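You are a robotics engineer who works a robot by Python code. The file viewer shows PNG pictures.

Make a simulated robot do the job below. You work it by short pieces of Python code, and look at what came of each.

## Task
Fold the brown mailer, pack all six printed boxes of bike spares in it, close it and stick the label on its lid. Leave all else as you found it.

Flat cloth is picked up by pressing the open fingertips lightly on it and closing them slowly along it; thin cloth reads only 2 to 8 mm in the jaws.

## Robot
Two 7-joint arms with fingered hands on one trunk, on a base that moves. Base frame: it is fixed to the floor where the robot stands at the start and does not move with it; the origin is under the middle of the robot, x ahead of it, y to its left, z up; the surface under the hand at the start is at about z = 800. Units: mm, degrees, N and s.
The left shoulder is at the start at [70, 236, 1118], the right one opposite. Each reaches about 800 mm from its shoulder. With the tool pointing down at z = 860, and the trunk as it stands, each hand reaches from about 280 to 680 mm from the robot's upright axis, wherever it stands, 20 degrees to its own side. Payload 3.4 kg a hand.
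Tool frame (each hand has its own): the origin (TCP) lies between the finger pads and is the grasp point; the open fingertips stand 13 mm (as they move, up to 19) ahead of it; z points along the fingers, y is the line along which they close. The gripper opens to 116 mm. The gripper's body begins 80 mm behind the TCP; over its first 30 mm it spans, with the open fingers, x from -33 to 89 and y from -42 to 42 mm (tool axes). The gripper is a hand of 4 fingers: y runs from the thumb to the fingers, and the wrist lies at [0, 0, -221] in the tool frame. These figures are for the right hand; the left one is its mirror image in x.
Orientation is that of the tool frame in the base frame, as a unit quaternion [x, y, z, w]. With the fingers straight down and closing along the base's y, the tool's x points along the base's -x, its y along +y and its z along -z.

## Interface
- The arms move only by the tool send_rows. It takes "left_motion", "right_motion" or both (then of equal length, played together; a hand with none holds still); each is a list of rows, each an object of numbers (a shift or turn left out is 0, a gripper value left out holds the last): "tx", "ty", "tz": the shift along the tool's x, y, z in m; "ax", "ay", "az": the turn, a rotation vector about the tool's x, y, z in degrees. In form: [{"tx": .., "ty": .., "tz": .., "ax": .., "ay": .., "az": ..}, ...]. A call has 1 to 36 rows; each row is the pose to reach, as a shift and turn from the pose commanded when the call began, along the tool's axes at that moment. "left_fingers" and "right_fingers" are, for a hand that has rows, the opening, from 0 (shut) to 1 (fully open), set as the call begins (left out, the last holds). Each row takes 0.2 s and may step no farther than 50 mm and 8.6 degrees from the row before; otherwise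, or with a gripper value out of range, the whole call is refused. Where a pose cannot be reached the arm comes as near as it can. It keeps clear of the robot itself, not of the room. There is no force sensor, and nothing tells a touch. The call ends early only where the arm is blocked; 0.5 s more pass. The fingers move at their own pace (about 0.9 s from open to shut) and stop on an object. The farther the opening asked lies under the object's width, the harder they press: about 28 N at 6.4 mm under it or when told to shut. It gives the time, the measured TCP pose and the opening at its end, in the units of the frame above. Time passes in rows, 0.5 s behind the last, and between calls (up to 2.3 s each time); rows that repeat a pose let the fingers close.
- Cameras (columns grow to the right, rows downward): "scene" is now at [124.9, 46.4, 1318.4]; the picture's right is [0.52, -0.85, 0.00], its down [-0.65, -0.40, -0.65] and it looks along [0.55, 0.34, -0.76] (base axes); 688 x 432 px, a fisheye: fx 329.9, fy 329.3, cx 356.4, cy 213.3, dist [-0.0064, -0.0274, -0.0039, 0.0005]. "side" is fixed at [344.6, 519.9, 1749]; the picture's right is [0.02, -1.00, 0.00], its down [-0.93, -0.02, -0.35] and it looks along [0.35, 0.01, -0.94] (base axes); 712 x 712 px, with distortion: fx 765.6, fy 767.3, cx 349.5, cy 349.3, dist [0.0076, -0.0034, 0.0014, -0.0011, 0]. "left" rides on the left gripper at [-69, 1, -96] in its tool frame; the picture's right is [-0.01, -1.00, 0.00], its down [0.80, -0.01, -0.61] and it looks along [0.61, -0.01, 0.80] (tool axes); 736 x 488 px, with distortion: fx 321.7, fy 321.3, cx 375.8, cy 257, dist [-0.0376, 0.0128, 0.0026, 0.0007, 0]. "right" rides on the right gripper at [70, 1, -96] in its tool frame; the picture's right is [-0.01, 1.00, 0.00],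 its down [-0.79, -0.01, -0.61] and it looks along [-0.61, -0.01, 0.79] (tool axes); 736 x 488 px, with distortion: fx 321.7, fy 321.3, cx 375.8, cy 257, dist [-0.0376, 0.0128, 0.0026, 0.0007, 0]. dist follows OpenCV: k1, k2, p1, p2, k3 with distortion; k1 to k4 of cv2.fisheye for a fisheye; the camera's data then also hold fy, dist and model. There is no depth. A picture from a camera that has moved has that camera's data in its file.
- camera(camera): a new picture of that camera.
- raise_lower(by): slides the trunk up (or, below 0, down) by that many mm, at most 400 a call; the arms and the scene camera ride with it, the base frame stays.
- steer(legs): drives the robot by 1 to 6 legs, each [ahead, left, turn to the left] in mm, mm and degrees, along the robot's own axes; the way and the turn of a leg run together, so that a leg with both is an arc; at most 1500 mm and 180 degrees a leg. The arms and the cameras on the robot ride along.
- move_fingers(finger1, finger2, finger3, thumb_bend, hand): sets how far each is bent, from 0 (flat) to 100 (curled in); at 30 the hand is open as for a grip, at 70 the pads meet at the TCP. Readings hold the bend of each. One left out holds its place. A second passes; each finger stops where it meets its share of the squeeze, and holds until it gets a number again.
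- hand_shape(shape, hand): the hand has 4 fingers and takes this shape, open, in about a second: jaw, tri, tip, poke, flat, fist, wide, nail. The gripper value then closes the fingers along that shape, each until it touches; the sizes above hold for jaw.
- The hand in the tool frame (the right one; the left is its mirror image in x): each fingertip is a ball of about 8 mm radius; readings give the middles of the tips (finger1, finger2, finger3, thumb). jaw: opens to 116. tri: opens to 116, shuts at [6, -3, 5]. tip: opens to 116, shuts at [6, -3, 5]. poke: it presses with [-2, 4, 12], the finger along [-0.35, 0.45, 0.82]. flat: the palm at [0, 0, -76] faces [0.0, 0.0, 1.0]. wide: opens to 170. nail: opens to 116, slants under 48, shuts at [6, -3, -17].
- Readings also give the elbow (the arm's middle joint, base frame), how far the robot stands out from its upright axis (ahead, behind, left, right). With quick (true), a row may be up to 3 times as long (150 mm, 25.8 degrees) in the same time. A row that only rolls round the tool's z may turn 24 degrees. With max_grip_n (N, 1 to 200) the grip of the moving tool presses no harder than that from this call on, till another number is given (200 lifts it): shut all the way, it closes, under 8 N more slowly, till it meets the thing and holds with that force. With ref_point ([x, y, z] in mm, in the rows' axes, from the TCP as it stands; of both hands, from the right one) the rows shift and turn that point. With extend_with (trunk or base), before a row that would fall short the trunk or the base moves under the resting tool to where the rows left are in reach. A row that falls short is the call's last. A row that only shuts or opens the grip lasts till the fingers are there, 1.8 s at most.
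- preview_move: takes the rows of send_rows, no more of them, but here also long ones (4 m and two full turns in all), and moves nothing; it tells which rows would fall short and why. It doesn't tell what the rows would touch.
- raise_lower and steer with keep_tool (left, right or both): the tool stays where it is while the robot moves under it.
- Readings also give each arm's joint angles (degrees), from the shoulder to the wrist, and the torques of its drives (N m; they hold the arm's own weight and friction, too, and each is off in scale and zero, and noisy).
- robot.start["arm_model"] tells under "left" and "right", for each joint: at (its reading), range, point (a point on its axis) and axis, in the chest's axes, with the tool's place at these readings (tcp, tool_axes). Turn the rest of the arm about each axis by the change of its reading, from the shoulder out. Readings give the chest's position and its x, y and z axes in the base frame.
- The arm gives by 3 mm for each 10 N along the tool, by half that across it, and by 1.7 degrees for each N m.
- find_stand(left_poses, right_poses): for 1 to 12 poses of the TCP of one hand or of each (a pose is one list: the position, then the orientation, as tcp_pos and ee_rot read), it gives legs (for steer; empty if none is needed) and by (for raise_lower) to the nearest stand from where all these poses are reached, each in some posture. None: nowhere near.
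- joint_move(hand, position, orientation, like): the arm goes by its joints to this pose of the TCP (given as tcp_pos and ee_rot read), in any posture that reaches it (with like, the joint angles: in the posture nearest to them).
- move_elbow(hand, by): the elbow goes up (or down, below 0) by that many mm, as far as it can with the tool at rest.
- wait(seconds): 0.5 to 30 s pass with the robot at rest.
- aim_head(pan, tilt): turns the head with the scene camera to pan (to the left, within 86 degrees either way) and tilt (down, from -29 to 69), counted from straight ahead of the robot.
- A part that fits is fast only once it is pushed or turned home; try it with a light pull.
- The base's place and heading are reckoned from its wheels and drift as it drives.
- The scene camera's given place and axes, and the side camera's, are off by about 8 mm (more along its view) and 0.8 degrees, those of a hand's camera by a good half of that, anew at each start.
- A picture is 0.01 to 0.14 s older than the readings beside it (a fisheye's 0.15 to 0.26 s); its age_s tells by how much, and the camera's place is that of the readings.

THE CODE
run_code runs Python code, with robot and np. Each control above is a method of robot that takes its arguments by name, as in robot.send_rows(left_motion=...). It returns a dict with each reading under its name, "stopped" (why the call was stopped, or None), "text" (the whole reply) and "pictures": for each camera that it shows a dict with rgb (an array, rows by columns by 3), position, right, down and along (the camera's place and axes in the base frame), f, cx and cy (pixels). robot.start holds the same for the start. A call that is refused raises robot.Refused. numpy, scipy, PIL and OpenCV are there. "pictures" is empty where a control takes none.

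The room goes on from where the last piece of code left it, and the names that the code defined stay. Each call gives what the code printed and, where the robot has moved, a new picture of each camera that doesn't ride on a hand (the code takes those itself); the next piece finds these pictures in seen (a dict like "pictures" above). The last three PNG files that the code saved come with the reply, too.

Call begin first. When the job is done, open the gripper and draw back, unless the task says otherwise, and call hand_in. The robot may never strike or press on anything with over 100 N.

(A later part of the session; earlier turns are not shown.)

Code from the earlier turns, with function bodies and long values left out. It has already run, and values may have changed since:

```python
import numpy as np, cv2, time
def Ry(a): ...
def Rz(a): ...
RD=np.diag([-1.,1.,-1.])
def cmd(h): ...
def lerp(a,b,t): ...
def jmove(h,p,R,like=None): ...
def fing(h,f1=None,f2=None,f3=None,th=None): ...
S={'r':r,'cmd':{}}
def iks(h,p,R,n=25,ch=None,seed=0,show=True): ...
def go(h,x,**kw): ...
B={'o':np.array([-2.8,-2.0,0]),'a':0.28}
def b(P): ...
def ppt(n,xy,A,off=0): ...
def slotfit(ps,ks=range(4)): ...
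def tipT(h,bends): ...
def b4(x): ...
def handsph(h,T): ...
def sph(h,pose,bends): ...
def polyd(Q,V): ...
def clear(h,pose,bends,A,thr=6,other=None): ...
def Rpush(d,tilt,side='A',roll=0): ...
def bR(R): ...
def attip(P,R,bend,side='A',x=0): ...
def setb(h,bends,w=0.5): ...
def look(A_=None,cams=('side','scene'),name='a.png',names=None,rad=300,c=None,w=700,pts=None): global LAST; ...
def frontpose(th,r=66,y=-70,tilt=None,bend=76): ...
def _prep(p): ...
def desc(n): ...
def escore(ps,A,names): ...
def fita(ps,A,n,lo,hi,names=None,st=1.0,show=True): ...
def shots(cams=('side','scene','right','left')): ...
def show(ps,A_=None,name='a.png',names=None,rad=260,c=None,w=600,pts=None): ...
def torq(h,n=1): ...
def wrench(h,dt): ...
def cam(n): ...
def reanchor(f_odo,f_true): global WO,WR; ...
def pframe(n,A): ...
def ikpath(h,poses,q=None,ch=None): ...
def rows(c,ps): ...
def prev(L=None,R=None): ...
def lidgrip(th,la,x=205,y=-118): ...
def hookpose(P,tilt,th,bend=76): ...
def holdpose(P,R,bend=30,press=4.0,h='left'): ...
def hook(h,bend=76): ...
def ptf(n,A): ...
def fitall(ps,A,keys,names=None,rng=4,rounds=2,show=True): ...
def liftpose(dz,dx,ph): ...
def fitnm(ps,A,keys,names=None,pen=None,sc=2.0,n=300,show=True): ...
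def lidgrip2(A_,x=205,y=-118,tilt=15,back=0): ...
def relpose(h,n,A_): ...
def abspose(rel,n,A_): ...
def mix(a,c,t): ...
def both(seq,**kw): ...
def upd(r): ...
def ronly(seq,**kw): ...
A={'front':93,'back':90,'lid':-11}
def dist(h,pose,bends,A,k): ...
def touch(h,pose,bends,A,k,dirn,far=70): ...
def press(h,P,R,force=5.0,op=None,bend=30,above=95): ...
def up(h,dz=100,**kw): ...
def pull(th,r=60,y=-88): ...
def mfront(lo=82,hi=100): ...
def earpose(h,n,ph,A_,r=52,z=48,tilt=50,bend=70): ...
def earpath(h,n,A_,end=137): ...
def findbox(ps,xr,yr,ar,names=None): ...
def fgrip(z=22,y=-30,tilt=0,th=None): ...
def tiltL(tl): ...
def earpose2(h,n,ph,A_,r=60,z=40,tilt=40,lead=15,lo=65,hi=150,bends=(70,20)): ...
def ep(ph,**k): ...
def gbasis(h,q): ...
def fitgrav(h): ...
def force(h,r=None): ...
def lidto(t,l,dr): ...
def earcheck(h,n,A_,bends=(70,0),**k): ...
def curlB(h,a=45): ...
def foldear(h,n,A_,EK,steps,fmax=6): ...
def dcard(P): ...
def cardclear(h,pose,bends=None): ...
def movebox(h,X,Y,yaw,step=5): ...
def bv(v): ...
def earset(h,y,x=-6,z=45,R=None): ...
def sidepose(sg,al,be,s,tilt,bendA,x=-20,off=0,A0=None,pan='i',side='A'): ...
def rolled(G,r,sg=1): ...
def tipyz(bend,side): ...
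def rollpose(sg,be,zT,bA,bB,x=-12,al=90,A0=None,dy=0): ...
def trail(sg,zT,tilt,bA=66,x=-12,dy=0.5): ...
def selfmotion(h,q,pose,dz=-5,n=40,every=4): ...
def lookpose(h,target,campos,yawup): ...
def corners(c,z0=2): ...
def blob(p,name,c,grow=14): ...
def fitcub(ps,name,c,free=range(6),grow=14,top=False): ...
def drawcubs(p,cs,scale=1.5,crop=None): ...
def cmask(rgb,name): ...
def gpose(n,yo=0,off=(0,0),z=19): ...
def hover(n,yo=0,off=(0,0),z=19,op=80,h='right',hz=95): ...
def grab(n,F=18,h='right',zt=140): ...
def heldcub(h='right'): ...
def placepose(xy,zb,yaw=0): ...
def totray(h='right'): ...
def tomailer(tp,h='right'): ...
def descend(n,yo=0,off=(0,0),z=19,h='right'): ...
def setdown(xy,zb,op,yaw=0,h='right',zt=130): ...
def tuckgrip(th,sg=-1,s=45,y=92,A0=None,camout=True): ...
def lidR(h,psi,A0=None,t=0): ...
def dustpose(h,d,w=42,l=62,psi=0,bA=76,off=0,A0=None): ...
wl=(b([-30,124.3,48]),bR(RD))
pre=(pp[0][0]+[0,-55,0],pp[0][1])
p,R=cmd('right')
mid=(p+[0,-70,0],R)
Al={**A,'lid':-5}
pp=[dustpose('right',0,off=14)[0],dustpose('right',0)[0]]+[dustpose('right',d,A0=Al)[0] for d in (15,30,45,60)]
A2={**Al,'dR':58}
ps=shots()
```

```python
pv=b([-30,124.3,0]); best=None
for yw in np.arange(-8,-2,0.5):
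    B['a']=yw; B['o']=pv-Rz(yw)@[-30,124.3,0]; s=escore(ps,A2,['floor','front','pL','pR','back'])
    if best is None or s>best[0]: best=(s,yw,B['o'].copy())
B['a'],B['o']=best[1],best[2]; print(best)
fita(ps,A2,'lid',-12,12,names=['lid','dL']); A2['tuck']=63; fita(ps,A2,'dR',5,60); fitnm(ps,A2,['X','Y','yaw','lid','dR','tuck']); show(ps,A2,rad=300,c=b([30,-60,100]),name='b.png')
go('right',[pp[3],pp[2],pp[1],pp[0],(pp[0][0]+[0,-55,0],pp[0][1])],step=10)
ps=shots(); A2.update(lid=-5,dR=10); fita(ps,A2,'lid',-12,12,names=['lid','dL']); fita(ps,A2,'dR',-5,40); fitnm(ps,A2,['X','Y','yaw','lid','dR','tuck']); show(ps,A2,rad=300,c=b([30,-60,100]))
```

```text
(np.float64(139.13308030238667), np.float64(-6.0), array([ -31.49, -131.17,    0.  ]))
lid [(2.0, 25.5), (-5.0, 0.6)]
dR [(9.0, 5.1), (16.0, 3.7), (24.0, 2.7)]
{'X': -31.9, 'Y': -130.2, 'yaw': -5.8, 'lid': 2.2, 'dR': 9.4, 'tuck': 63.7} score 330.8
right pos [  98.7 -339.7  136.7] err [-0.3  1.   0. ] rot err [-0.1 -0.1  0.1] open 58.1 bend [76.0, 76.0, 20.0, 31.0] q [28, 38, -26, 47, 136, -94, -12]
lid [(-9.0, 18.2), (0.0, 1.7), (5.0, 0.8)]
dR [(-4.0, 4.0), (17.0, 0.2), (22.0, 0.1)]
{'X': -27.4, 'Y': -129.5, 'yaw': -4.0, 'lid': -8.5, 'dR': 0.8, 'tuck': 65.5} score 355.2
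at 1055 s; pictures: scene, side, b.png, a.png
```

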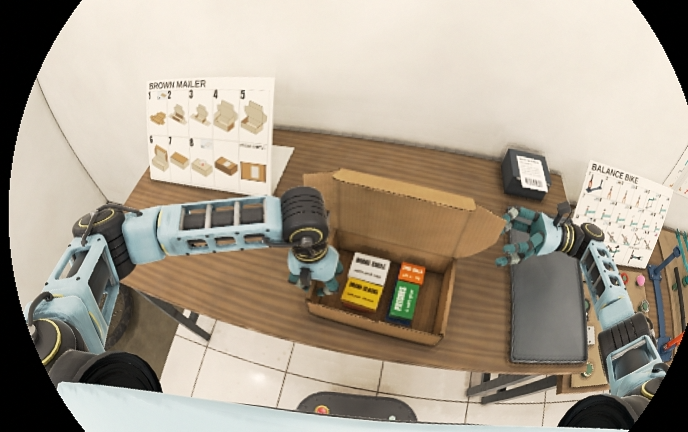

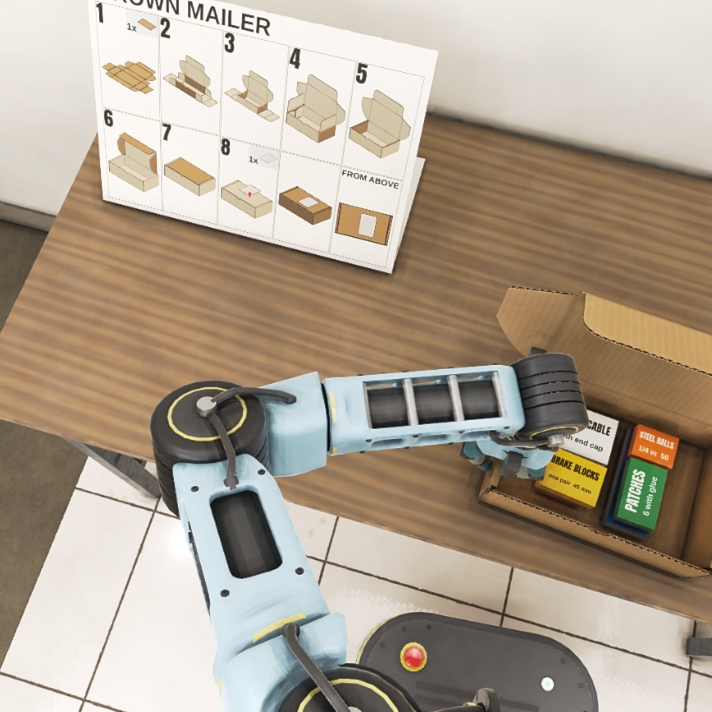

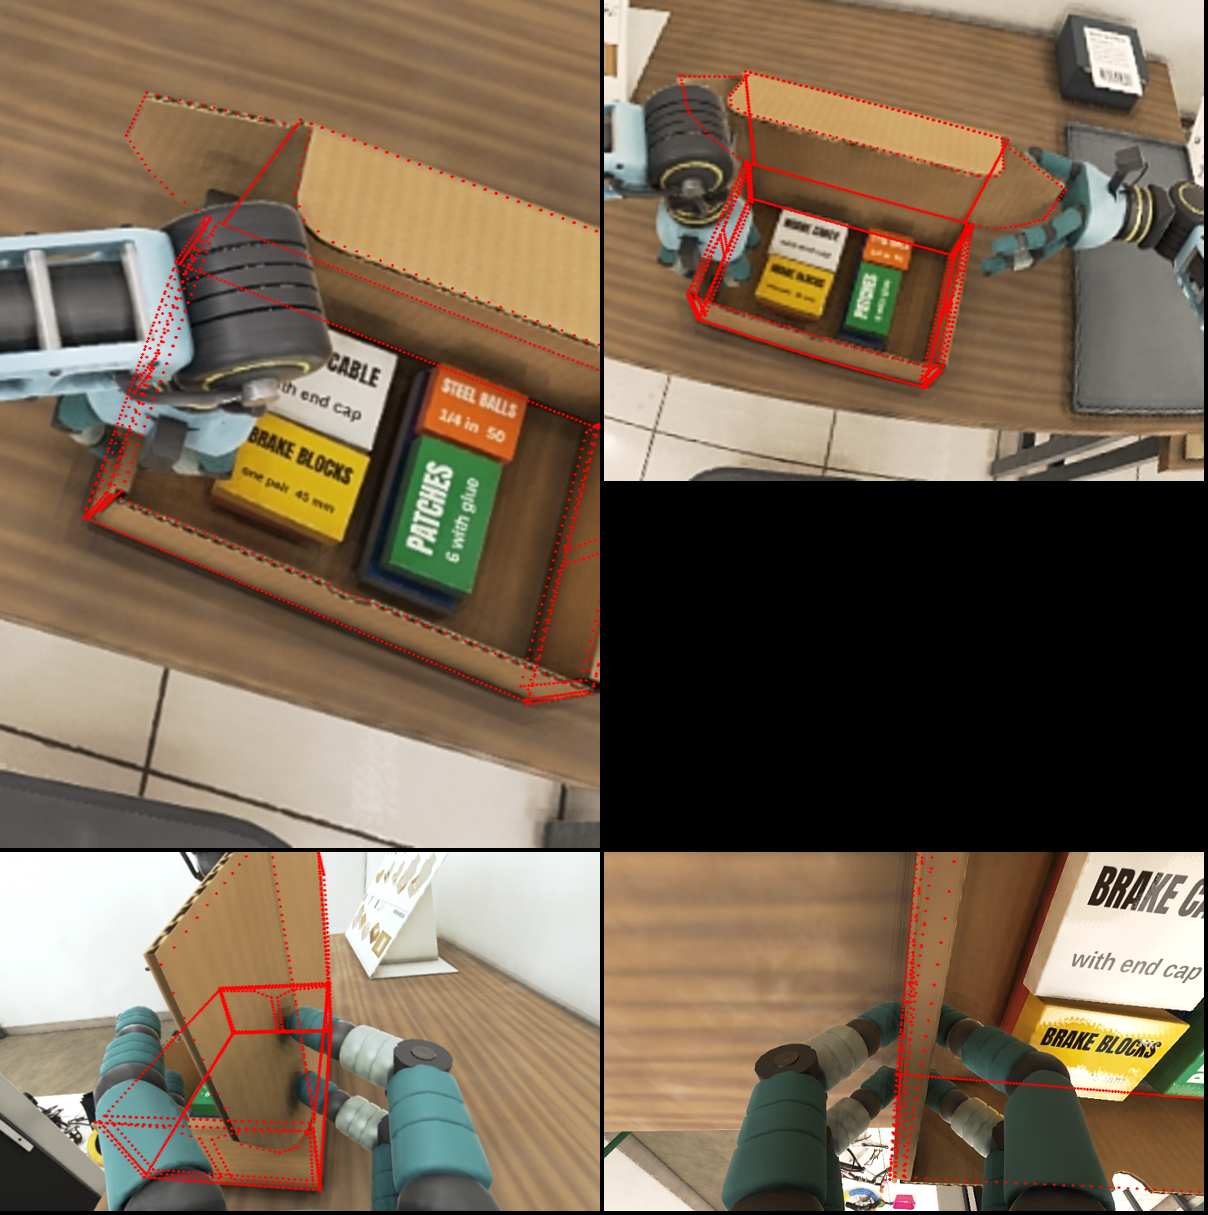

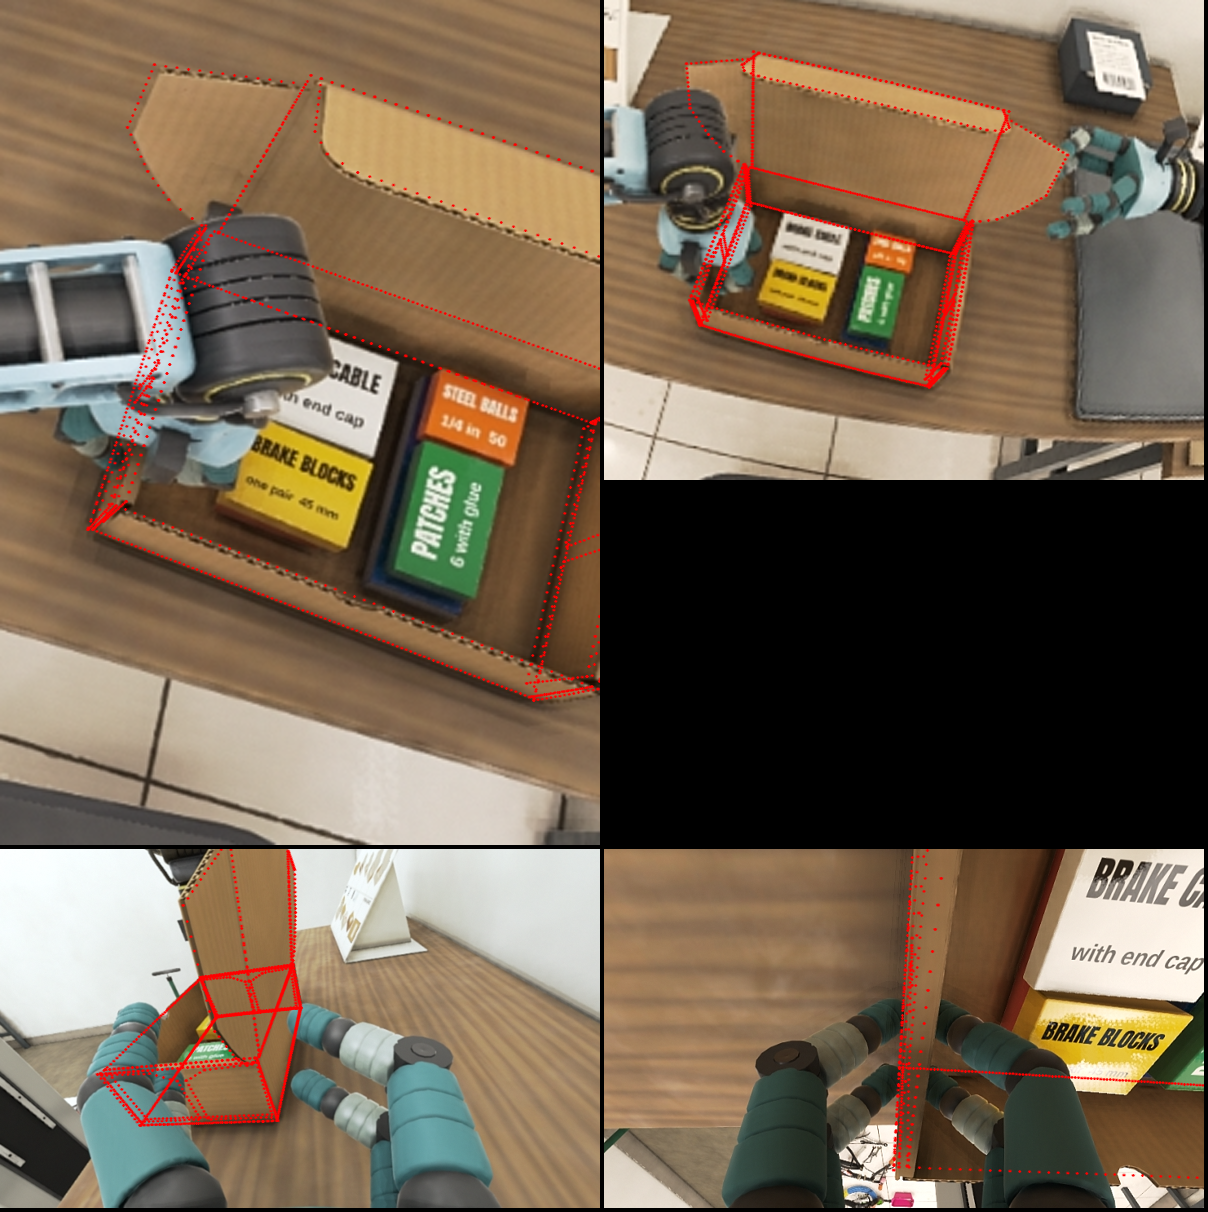

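```python
A.update(lid=-8.5,tuck=64,dR=0)
p,R=cmd('left'); go('left',(p,R),lf=0.4,hold=3,max_grip_n=200,quiet=True); up('left',85)
go('left',(np.array([-90,40,200.]),None),step=30,quiet=True)
ps=shots(); fitnm(ps,A,['X','Y','yaw','lid','tuck']); show(ps,A,rad=300,c=b([30,-60,100]))
def tuckfront(y,s=50,A0=None,flip=False,yaw=0):
    A2=A0 or A; F=pframe('tuck',A2); P=ppt('tuck',[319+s,y],A2)[0]
    z=-F[:,0]; x=-F[:,1]*(-1 if flip else 1); R=np.c_[x,np.cross(z,x),z]@Ry(yaw); return (P-R@[0,0,5],R)
for fl in (False,True):
  for yaw in (0,30,-30):
    g=tuckfront(-55,flip=fl,yaw=yaw); print(fl,yaw,np.round(g[0]),np.round(g[1][:,2],2),np.round(g[1][:,0],2),clear('left',g,54,{**A,'dR':104},thr=10)); iks('left',*g,n=8)
```

```text
{'X': -27.0, 'Y': -129.4, 'yaw': -4.1, 'lid': -8.1, 'tuck': 65.2} score 395.8
False 0 [  27. -188.  266.] [ 0.84 -0.06 -0.54] [-0.07 -1.    0.  ] []
  q [110, 0, -113, 118, -137, 84, 121] margin 23 elbow [-112.   89.  531.] wrist [-159. -175.  387.]
  q [80, 7, -95, 118, 21, -99, -84] margin 16 elbow [-106.  125.  395.] wrist [-159. -175.  387.]
  q [45, 4, -73, 118, -8, -103, -115] margin 12 elbow [-174.  101.  259.] wrist [-159. -175.  387.]
  q [5, -17, -55, 118, 139, 86, 28] margin 6 elbow [-325.   -7.  194.] wrist [-159. -175.  387.]
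False 30 [  28. -186.  266.] [ 0.69 -0.55 -0.47] [-0.48 -0.83  0.27] []
  q [56, 32, -77, 129, 17, -60, -108] margin 15 elbow [-179.  231.  315.] wrist [-125.  -64.  370.]
  q [87, 32, -103, 129, 16, -53, -81] margin 15 elbow [-142.  235.  426.] wrist [-125.  -64.  370.]
  q [55, 32, -76, 129, -163, 61, 71] margin 1 elbow [-181.  230.  313.] wrist [-125.  -64.  370.]
  q [-9, -22, -32, 129, 0, -74, 171] margin 1 elbow [-375.  -29.  198.] wrist [-125.  -64.  370.]
False -30 [  27. -191.  266.] [ 0.76  0.45 -0.47] [ 0.36 -0.89 -0.27] []
True 0 [  27. -188.  266.] [ 0.84 -0.06 -0.54] [0.07 1.   0.  ] []
  q [116, -3, -116, 118, -134, 79, -55] margin 20 elbow [-121.   76.  555.] wrist [-159. -175.  387.]
  q [31, -2, -66, 118, -20, -100, 51] margin 15 elbow [-221.   72.  219.] wrist [-159. -175.  387.]
True 30 [  27. -191.  266.] [ 0.76  0.45 -0.47] [-0.36  0.89  0.27] []
True -30 [  28. -186.  266.] [ 0.69 -0.55 -0.47] [ 0.48  0.83 -0.27] []
  q [20, 14, -48, 129, 12, -69, 35] margin 15 elbow [-268.  145.  200.] wrist [-125.  -64.  370.]
  q [68, 33, -87, 129, -163, 58, -98] margin 1 elbow [-162.  238.  357.] wrist [-125.  -64.  370.]
at 1060 s; pictures: scene, side, a.png
```

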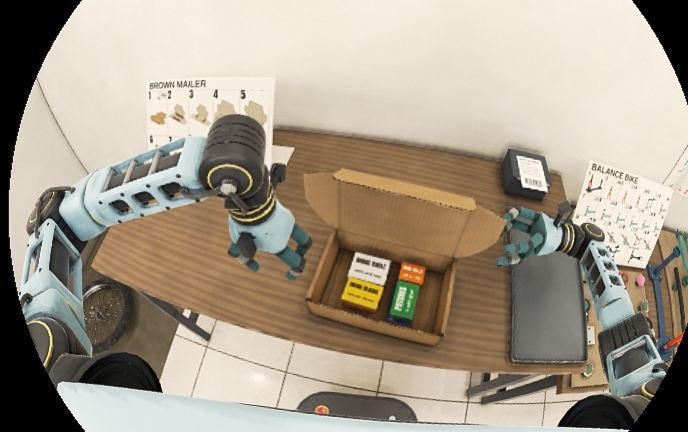

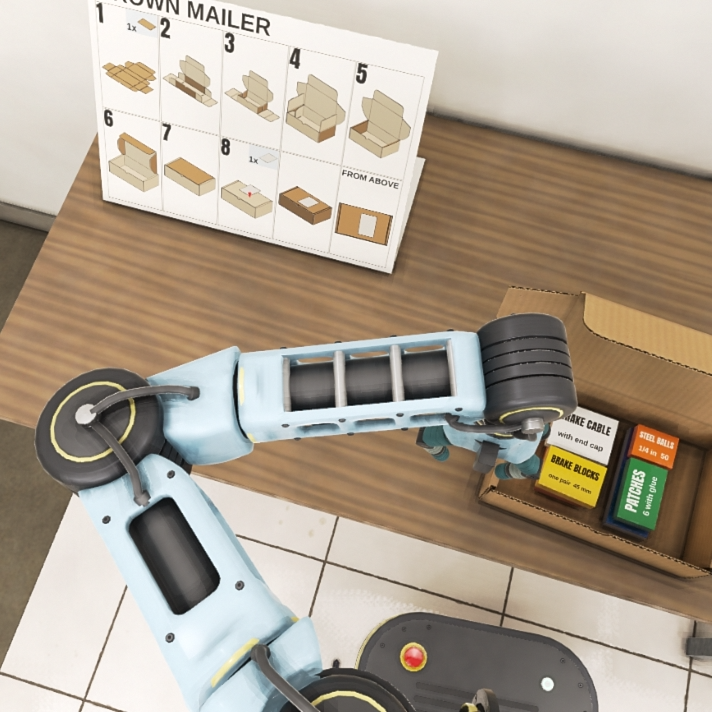

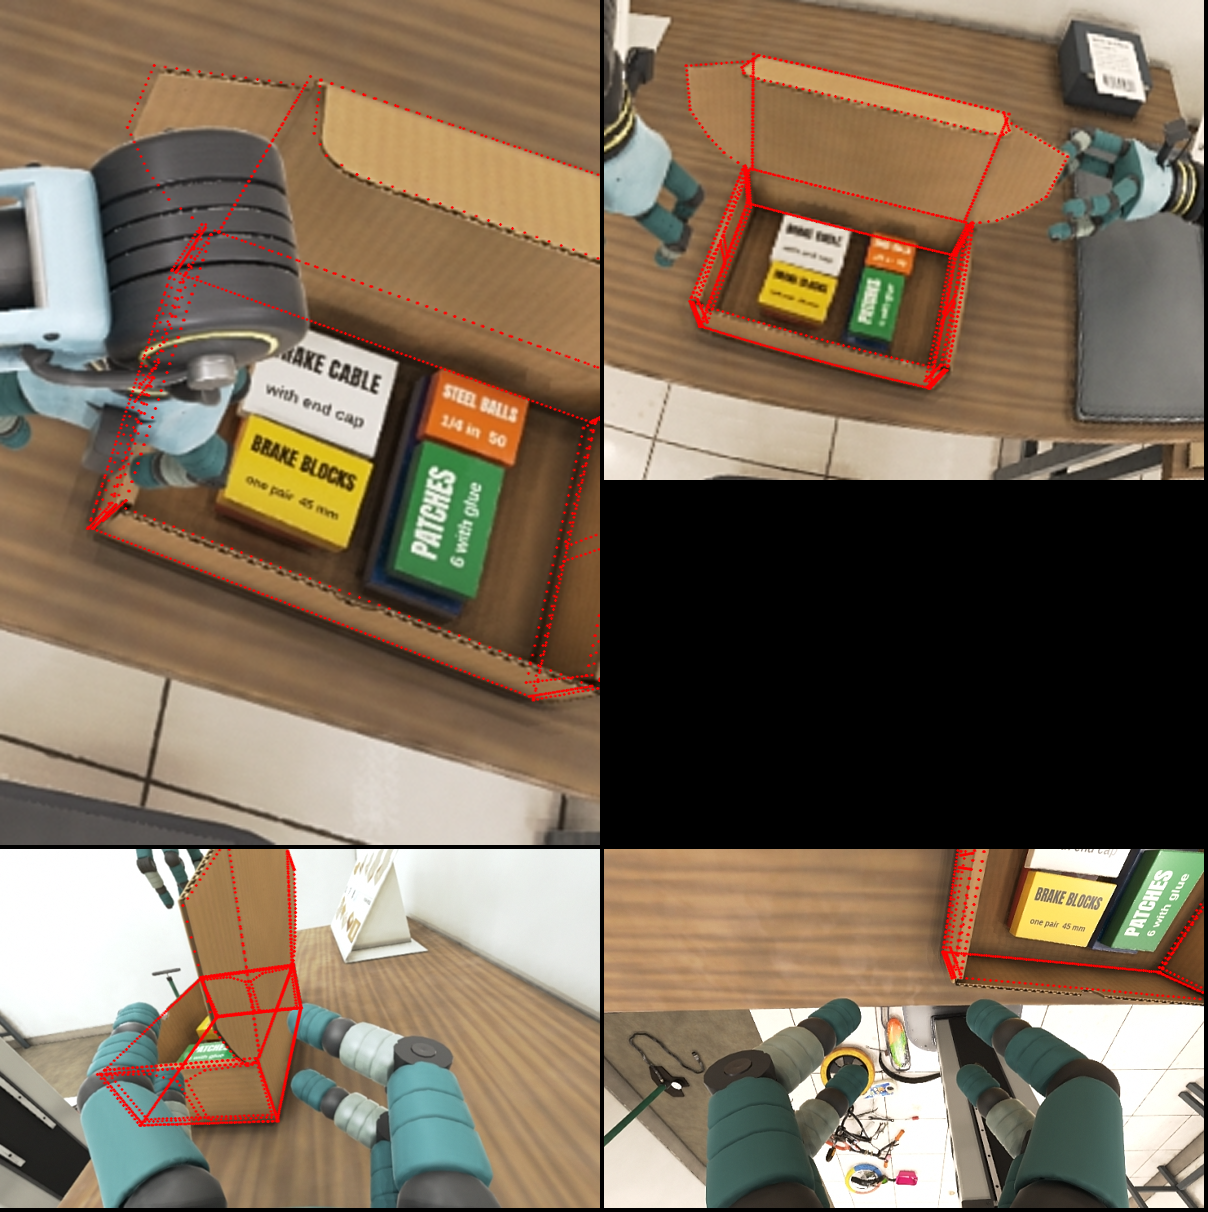

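```python
g=tuckfront(-55,s=44,yaw=38); print(clear('left',g,54,{**A,'dR':104},thr=10))
safe=(np.array([-20,120,330.]),g[1]); sols=iks('left',*safe,n=14)
go('left',(np.array([-50,180,320.]),None),step=35,quiet=True)
pre=(g[0]-g[1][:,2]*70,g[1]); print(np.round(pre[0]))
```

```text
['tuck:cam -8']
  q [74, 105, -81, 133, 139, -30, 144] margin 11 elbow [-446.  353.  465.] wrist [-157.  266.  425.]
  q [-17, 49, 30, 133, -82, 65, -10] margin 11 elbow [-422.  300.  279.] wrist [-157.  266.  425.]
  q [2, 135, -29, 133, -129, -34, 66] margin 11 elbow [-378.  291.  633.] wrist [-157.  266.  425.]
  q [57, 107, -66, 133, -32, 27, -43] margin 11 elbow [-442.  351.  487.] wrist [-156.  266.  425.]
  q [80, 105, -86, 133, -43, 31, -34] margin 11 elbow [-447.  353.  458.] wrist [-156.  266.  425.]
  q [147, -9, 141, 133, -85, -89, 48] margin 6 elbow [-203.   81.  663.] wrist [-157.  266.  425.]
  q [-13, 45, 29, 133, 95, -70, 170] margin 2 elbow [-414.  288.  263.] wrist [-156.  266.  425.]
[ -10. -139.  293.]
at 1062 s; pictures: scene, side
```

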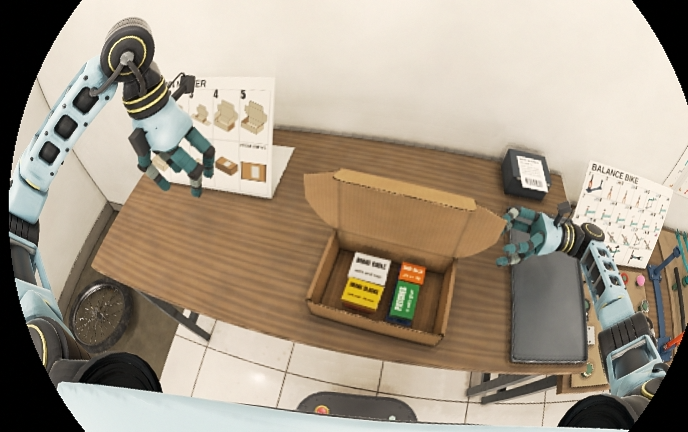

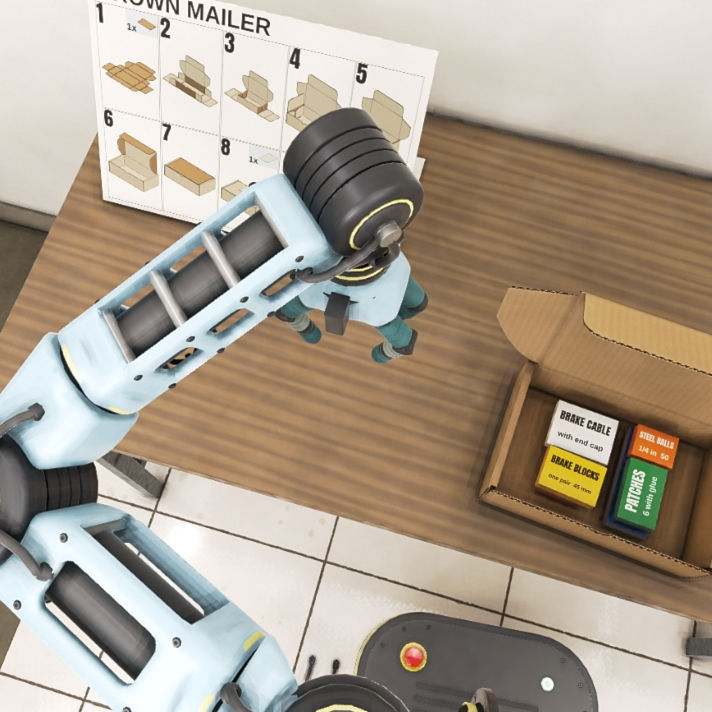

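```python
g=tuckfront(-55,s=44,flip=True,yaw=-35); print(clear('left',g,54,{**A,'dR':104},thr=10))
Rs=Rz(235)@RD; sols=iks('left',np.array([-40,150,320.]),Rs,n=14)
jmove('left',np.array([-40,150,320.]),Rs,like=[70,80,-55,120,90,-105,10])
pre=(g[0]-g[1][:,2]*70,g[1]); mid=(np.array([-20,-20,330.]),lerp(cmd('left'),pre,0.6)[1])
print([clear('left',lerp(mid,pre,t),54,A,thr=15) for t in np.linspace(0,1,5)]); prev(L=[mid,pre,g]); ikpath('left',[mid,pre,g])
```

```text
[]
  q [-30, 125, 38, 117, 118, -80, 3] margin 22 elbow [-293.  315.  583.] wrist [-40. 150. 541.]
  q [107, 66, -91, 117, 102, -99, 10] margin 16 elbow [-271.  341.  486.] wrist [-40. 150. 541.]
  q [104, 66, -89, 117, -78, 100, -170] margin 2 elbow [-270.  341.  482.] wrist [-40. 150. 541.]
  q [-16, 143, 17, 117, -44, 64, 171] margin 1 elbow [-303.  255.  655.] wrist [-40. 150. 541.]
left pos [-39.1 149.8 319.4] err [ 0.9 -0.2 -0.6] rot err [ 0.3  0.  -0.1] open 46.5 bend [54.0, 54.0, 54.0, 54.0] q [75, 62, -56, 118, 93, -112, 12]
[[], [], [], [], []]
ok
   q [67, 62, -54, 138, 81, -72, 38] m 6 err 0.0 0.0 elbow [-254.  333.  409.] wrist [-114.   79.  504.]
   q [49, 46, -68, 142, 24, -55, 65] m 2 err 0.0 0.0 elbow [-228.  283.  322.] wrist [-155.   -5.  392.]
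   q [47, 33, -69, 127, 21, -53, 61] m 17 err 0.0 0.0 elbow [-202.  234.  293.] wrist [-110.  -48.  361.]
at 1067 s; pictures: scene, side
```

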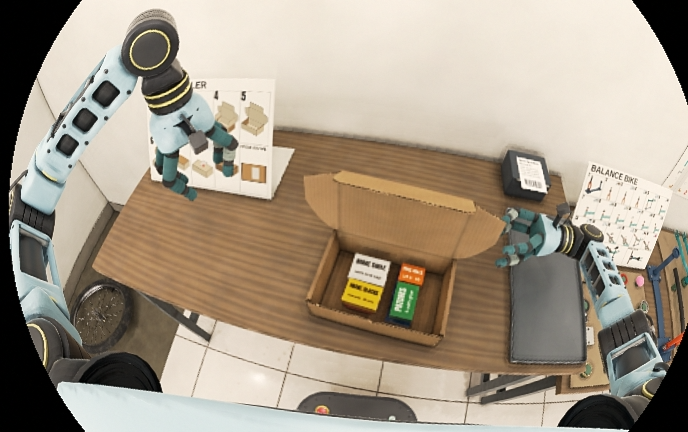

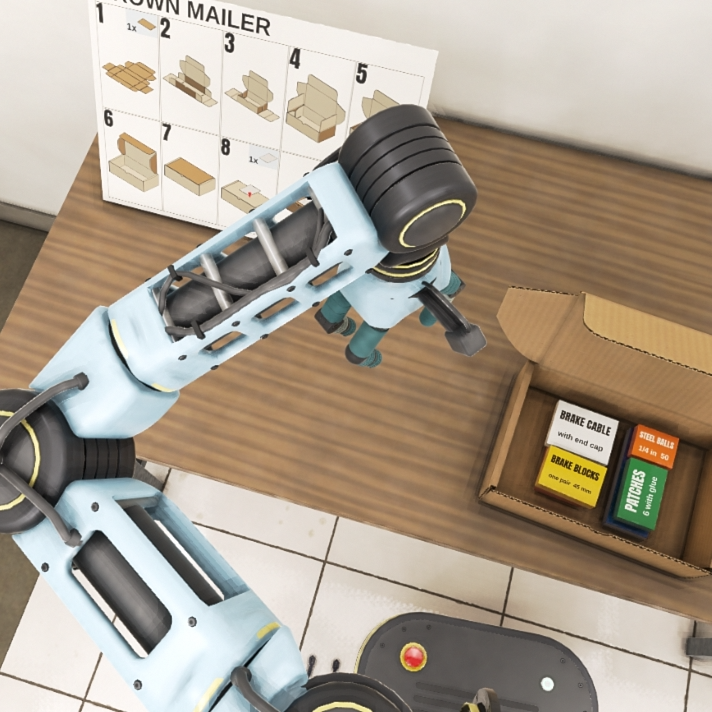

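```python
go('left',[mid,pre],step=30)
ps=shots(); fitnm(ps,A,['lid','tuck'])
g=tuckfront(-55,s=44,flip=True,yaw=-35); go('left',g,step=12)
ps=shots(); show(ps,A,rad=300,c=b([30,-60,100]))
```

```text
left pos [ -11.9 -142.   294.8] err [0.5 0.4 0.9] rot err [0.2 0.1 0.1] open 46.7 bend [54.0, 54.0, 54.0, 54.0] q [50, 45, -68, 142, 25, -56, 66]
{'lid': -7.9, 'tuck': 66.2} score 394.1
left pos [  32.1 -186.5  261.9] err [ 0.2 -0.7 -0.1] rot err [-0.1  0.2  0.1] open 46.7 bend [54.0, 54.0, 54.0, 54.0] q [49, 33, -71, 128, 19, -53, 64]
at 1072 s; pictures: scene, side, a.png
```

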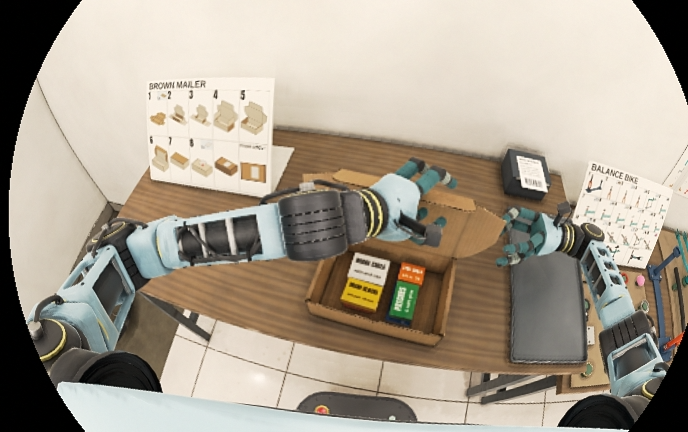

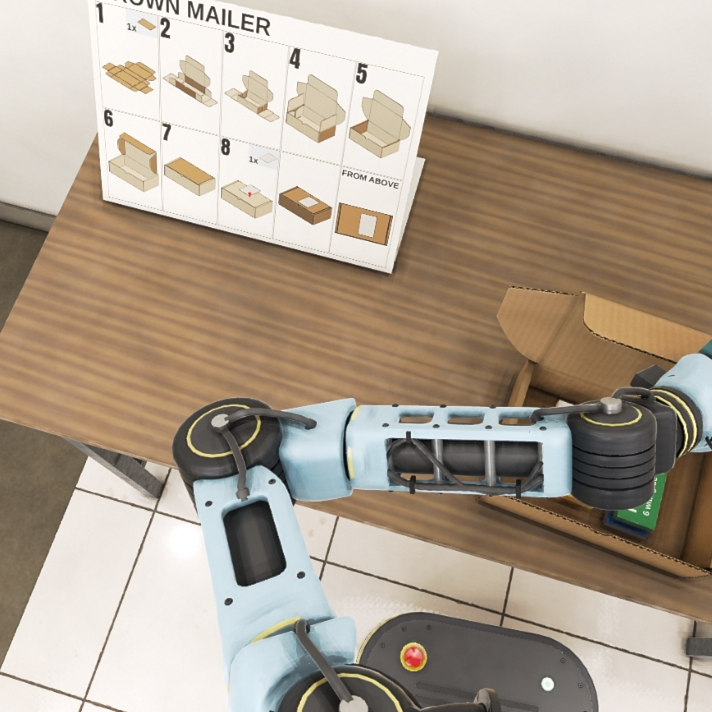

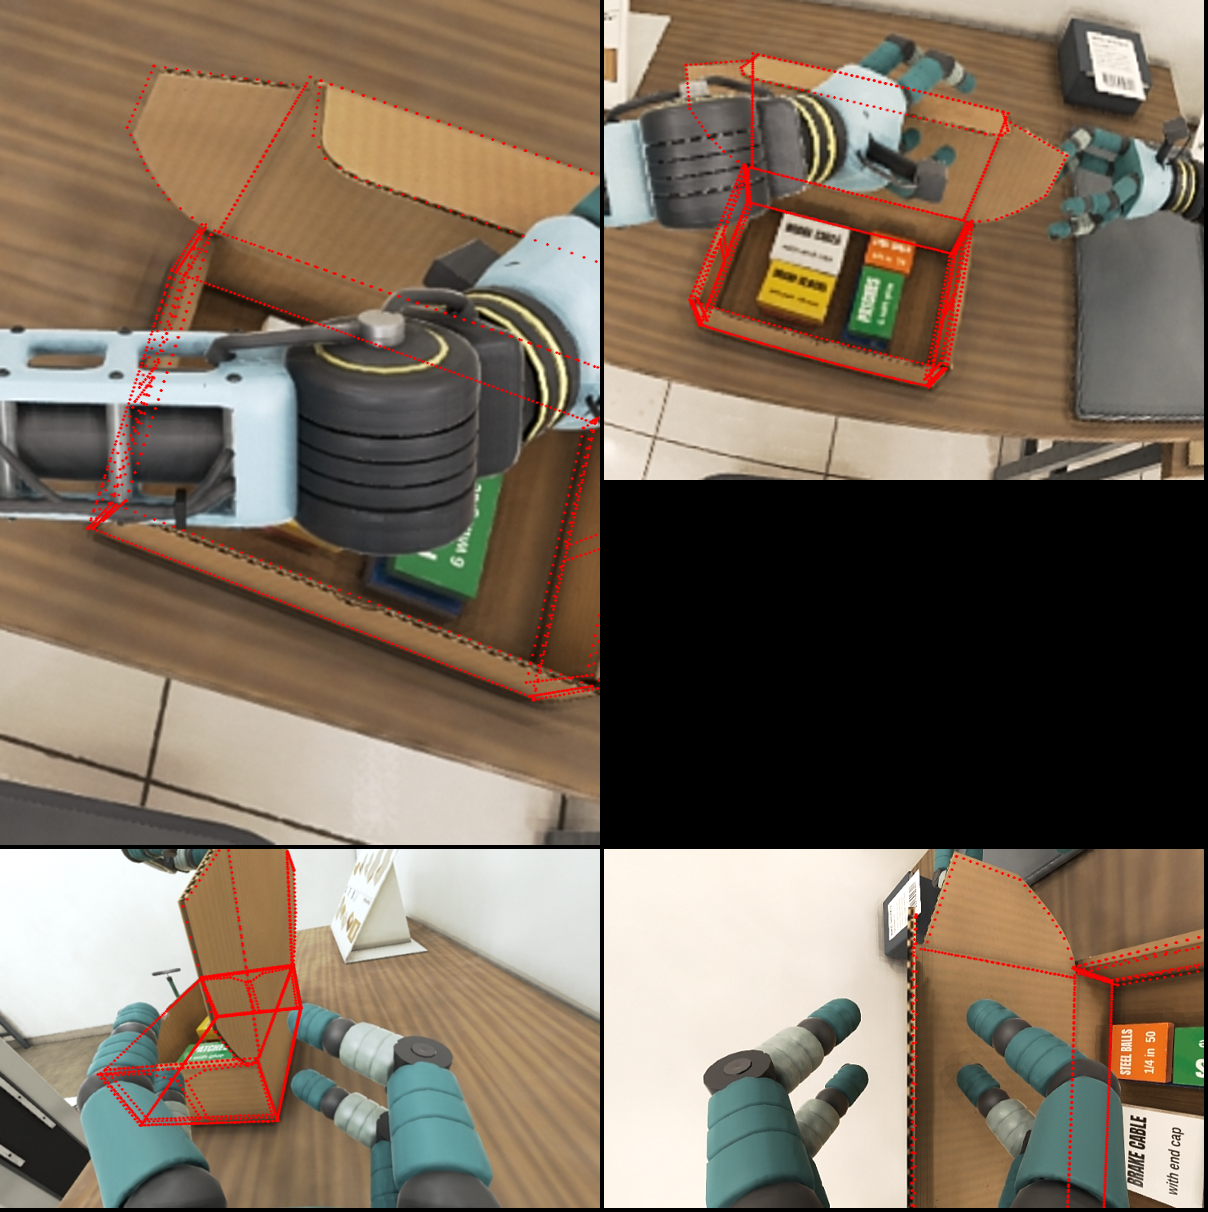

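```python
go('left',cmd('left'),lf=0,hold=4,max_grip_n=200); print(force('left'))
ps=shots(); fitnm(ps,A,['X','Y','yaw','lid','tuck'])
kw=dict(w=54,l=92)
for d in (0,45,90,104):
    P_,A2=dustpose('right',d,**kw); print(d,clear('right',P_,None,A2,other=(cmd('left'),None)))
p0=dustpose('right',0,off=14,**kw)[0]
go('right',[(p0[0]+bv([0,-45,0]),p0[1]),p0,dustpose('right',0,**kw)[0]],step=15,quiet=True)
go('right',[dustpose('right',d,**kw)[0] for d in (10,20,30,40,48)],step=6)
A2={**A,'dR':45}; ps=shots(); fitnm(ps,A2,['X','Y','yaw','lid','tuck']); fita(ps,A2,'dR',5,60); show(ps,A2,rad=300,c=b([30,-60,100])); print(force('right'))
```

```text
left pos [  32.2 -186.8  261.7] err [ 0.3 -1.  -0.3] rot err [ 0.1  0.2 -0. ] open 0.0 bend [71.0, 71.0, 71.0, 72.0] q [49, 33, -71, 128, 19, -53, 64]
[0.8 0.  1.1]
{'X': -26.5, 'Y': -129.8, 'yaw': -4.3, 'lid': -7.6, 'tuck': 64.9} score 386.3
0 ['dR:t0 -2']
45 ['dR:t0 -1']
90 ['dR:t1 0']
104 ['dR:t1 0']
right pos [  22.2 -294.   173.2] err [-0.5 -0.9 -1.5] rot err [ 0.   0.2 -0. ] open 59.4 bend [75.0, 75.0, 20.0, 31.0] q [-3, 48, -13, 91, 141, -70, -5]
{'X': -32.6, 'Y': -127.3, 'yaw': -6.4, 'lid': -10.7, 'tuck': 66.2} score 393.2
dR [(43.0, 9.8), (11.0, 0.8), (59.0, 0.0)]
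[-0.8  2.8 -0.6]
at 1079 s; pictures: scene, side, a.png
```

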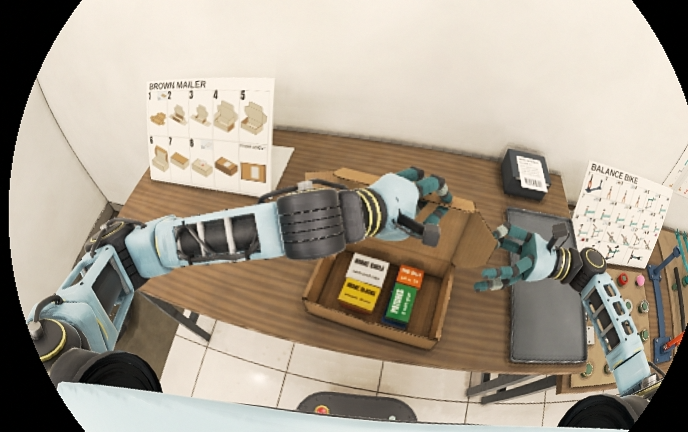

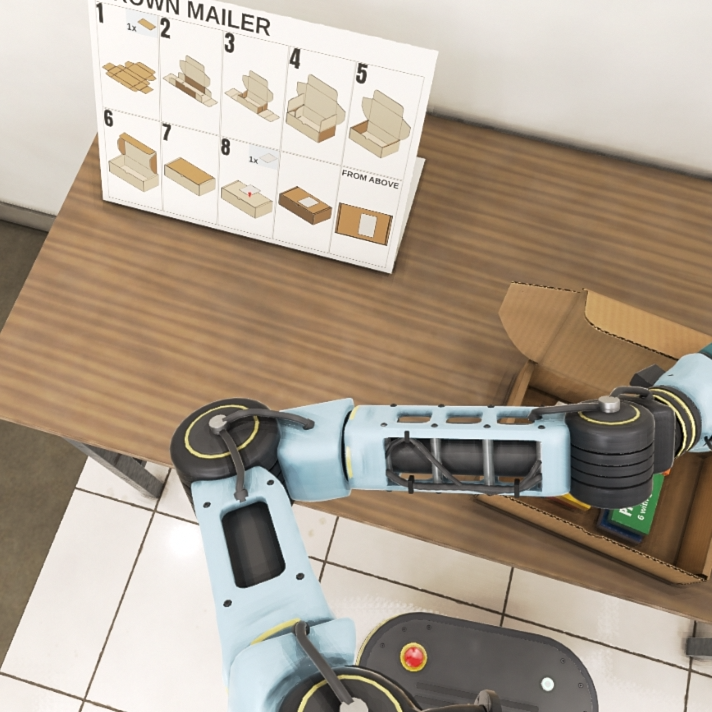

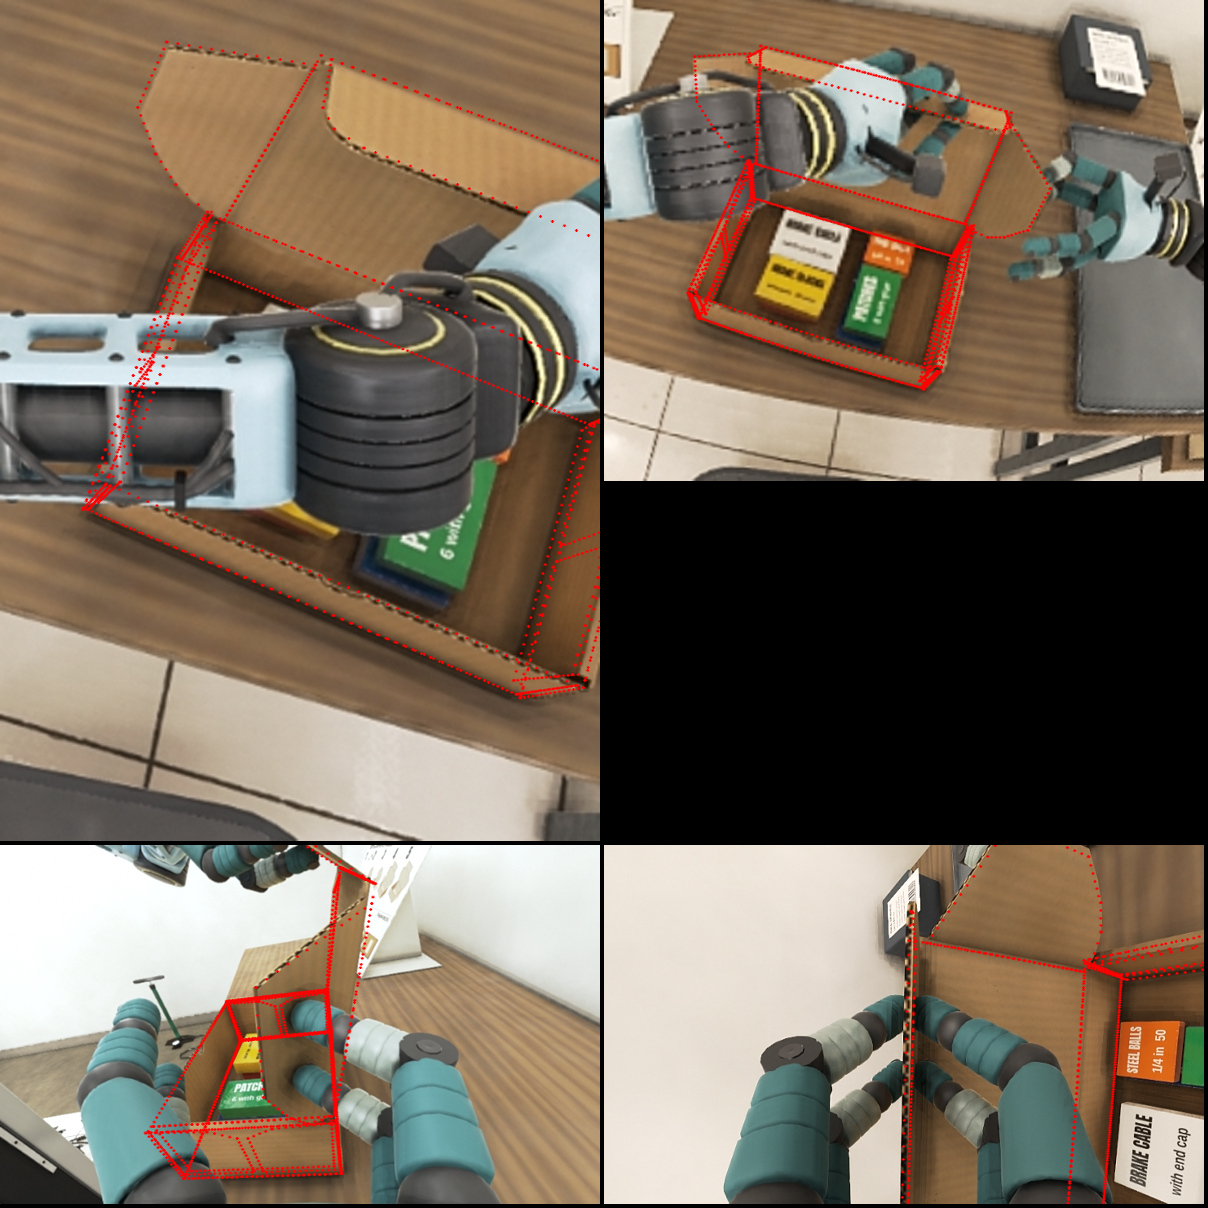

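```python
A.update(A2); kw=dict(w=52,l=92)
go('right',[dustpose('right',d,**kw)[0] for d in (52,60,68,76)],step=6,quiet=True)
A['dR']=73; ps=shots(); fitnm(ps,A,['X','Y','yaw','lid','tuck']); fita(ps,A,'dR',55,90); print(force('right'))
go('right',[dustpose('right',d,**kw)[0] for d in (84,92,98,104)],step=5,quiet=True)
A['dR']=101; ps=shots(); fitnm(ps,A,['X','Y','yaw','lid','tuck']); fita(ps,A,'dR',85,115); print(force('right')); show(ps,A,rad=300,c=b([30,-60,100]))
```

```text
{'X': -33.1, 'Y': -126.8, 'yaw': -6.4, 'lid': -10.8, 'tuck': 67.7} score 397.8
dR [(74.0, 8.7), (79.0, 8.5), (87.0, 0.4)]
[-0.9  1.6 -0.2]
{'X': -32.5, 'Y': -126.3, 'yaw': -6.2, 'lid': -10.9, 'tuck': 68.1} score 377.1
dR [(103.0, 8.8), (109.0, 5.4), (89.0, 0.0)]
[ 0.4  2.4 -0.3]
at 1084 s; pictures: scene, side, a.png
```

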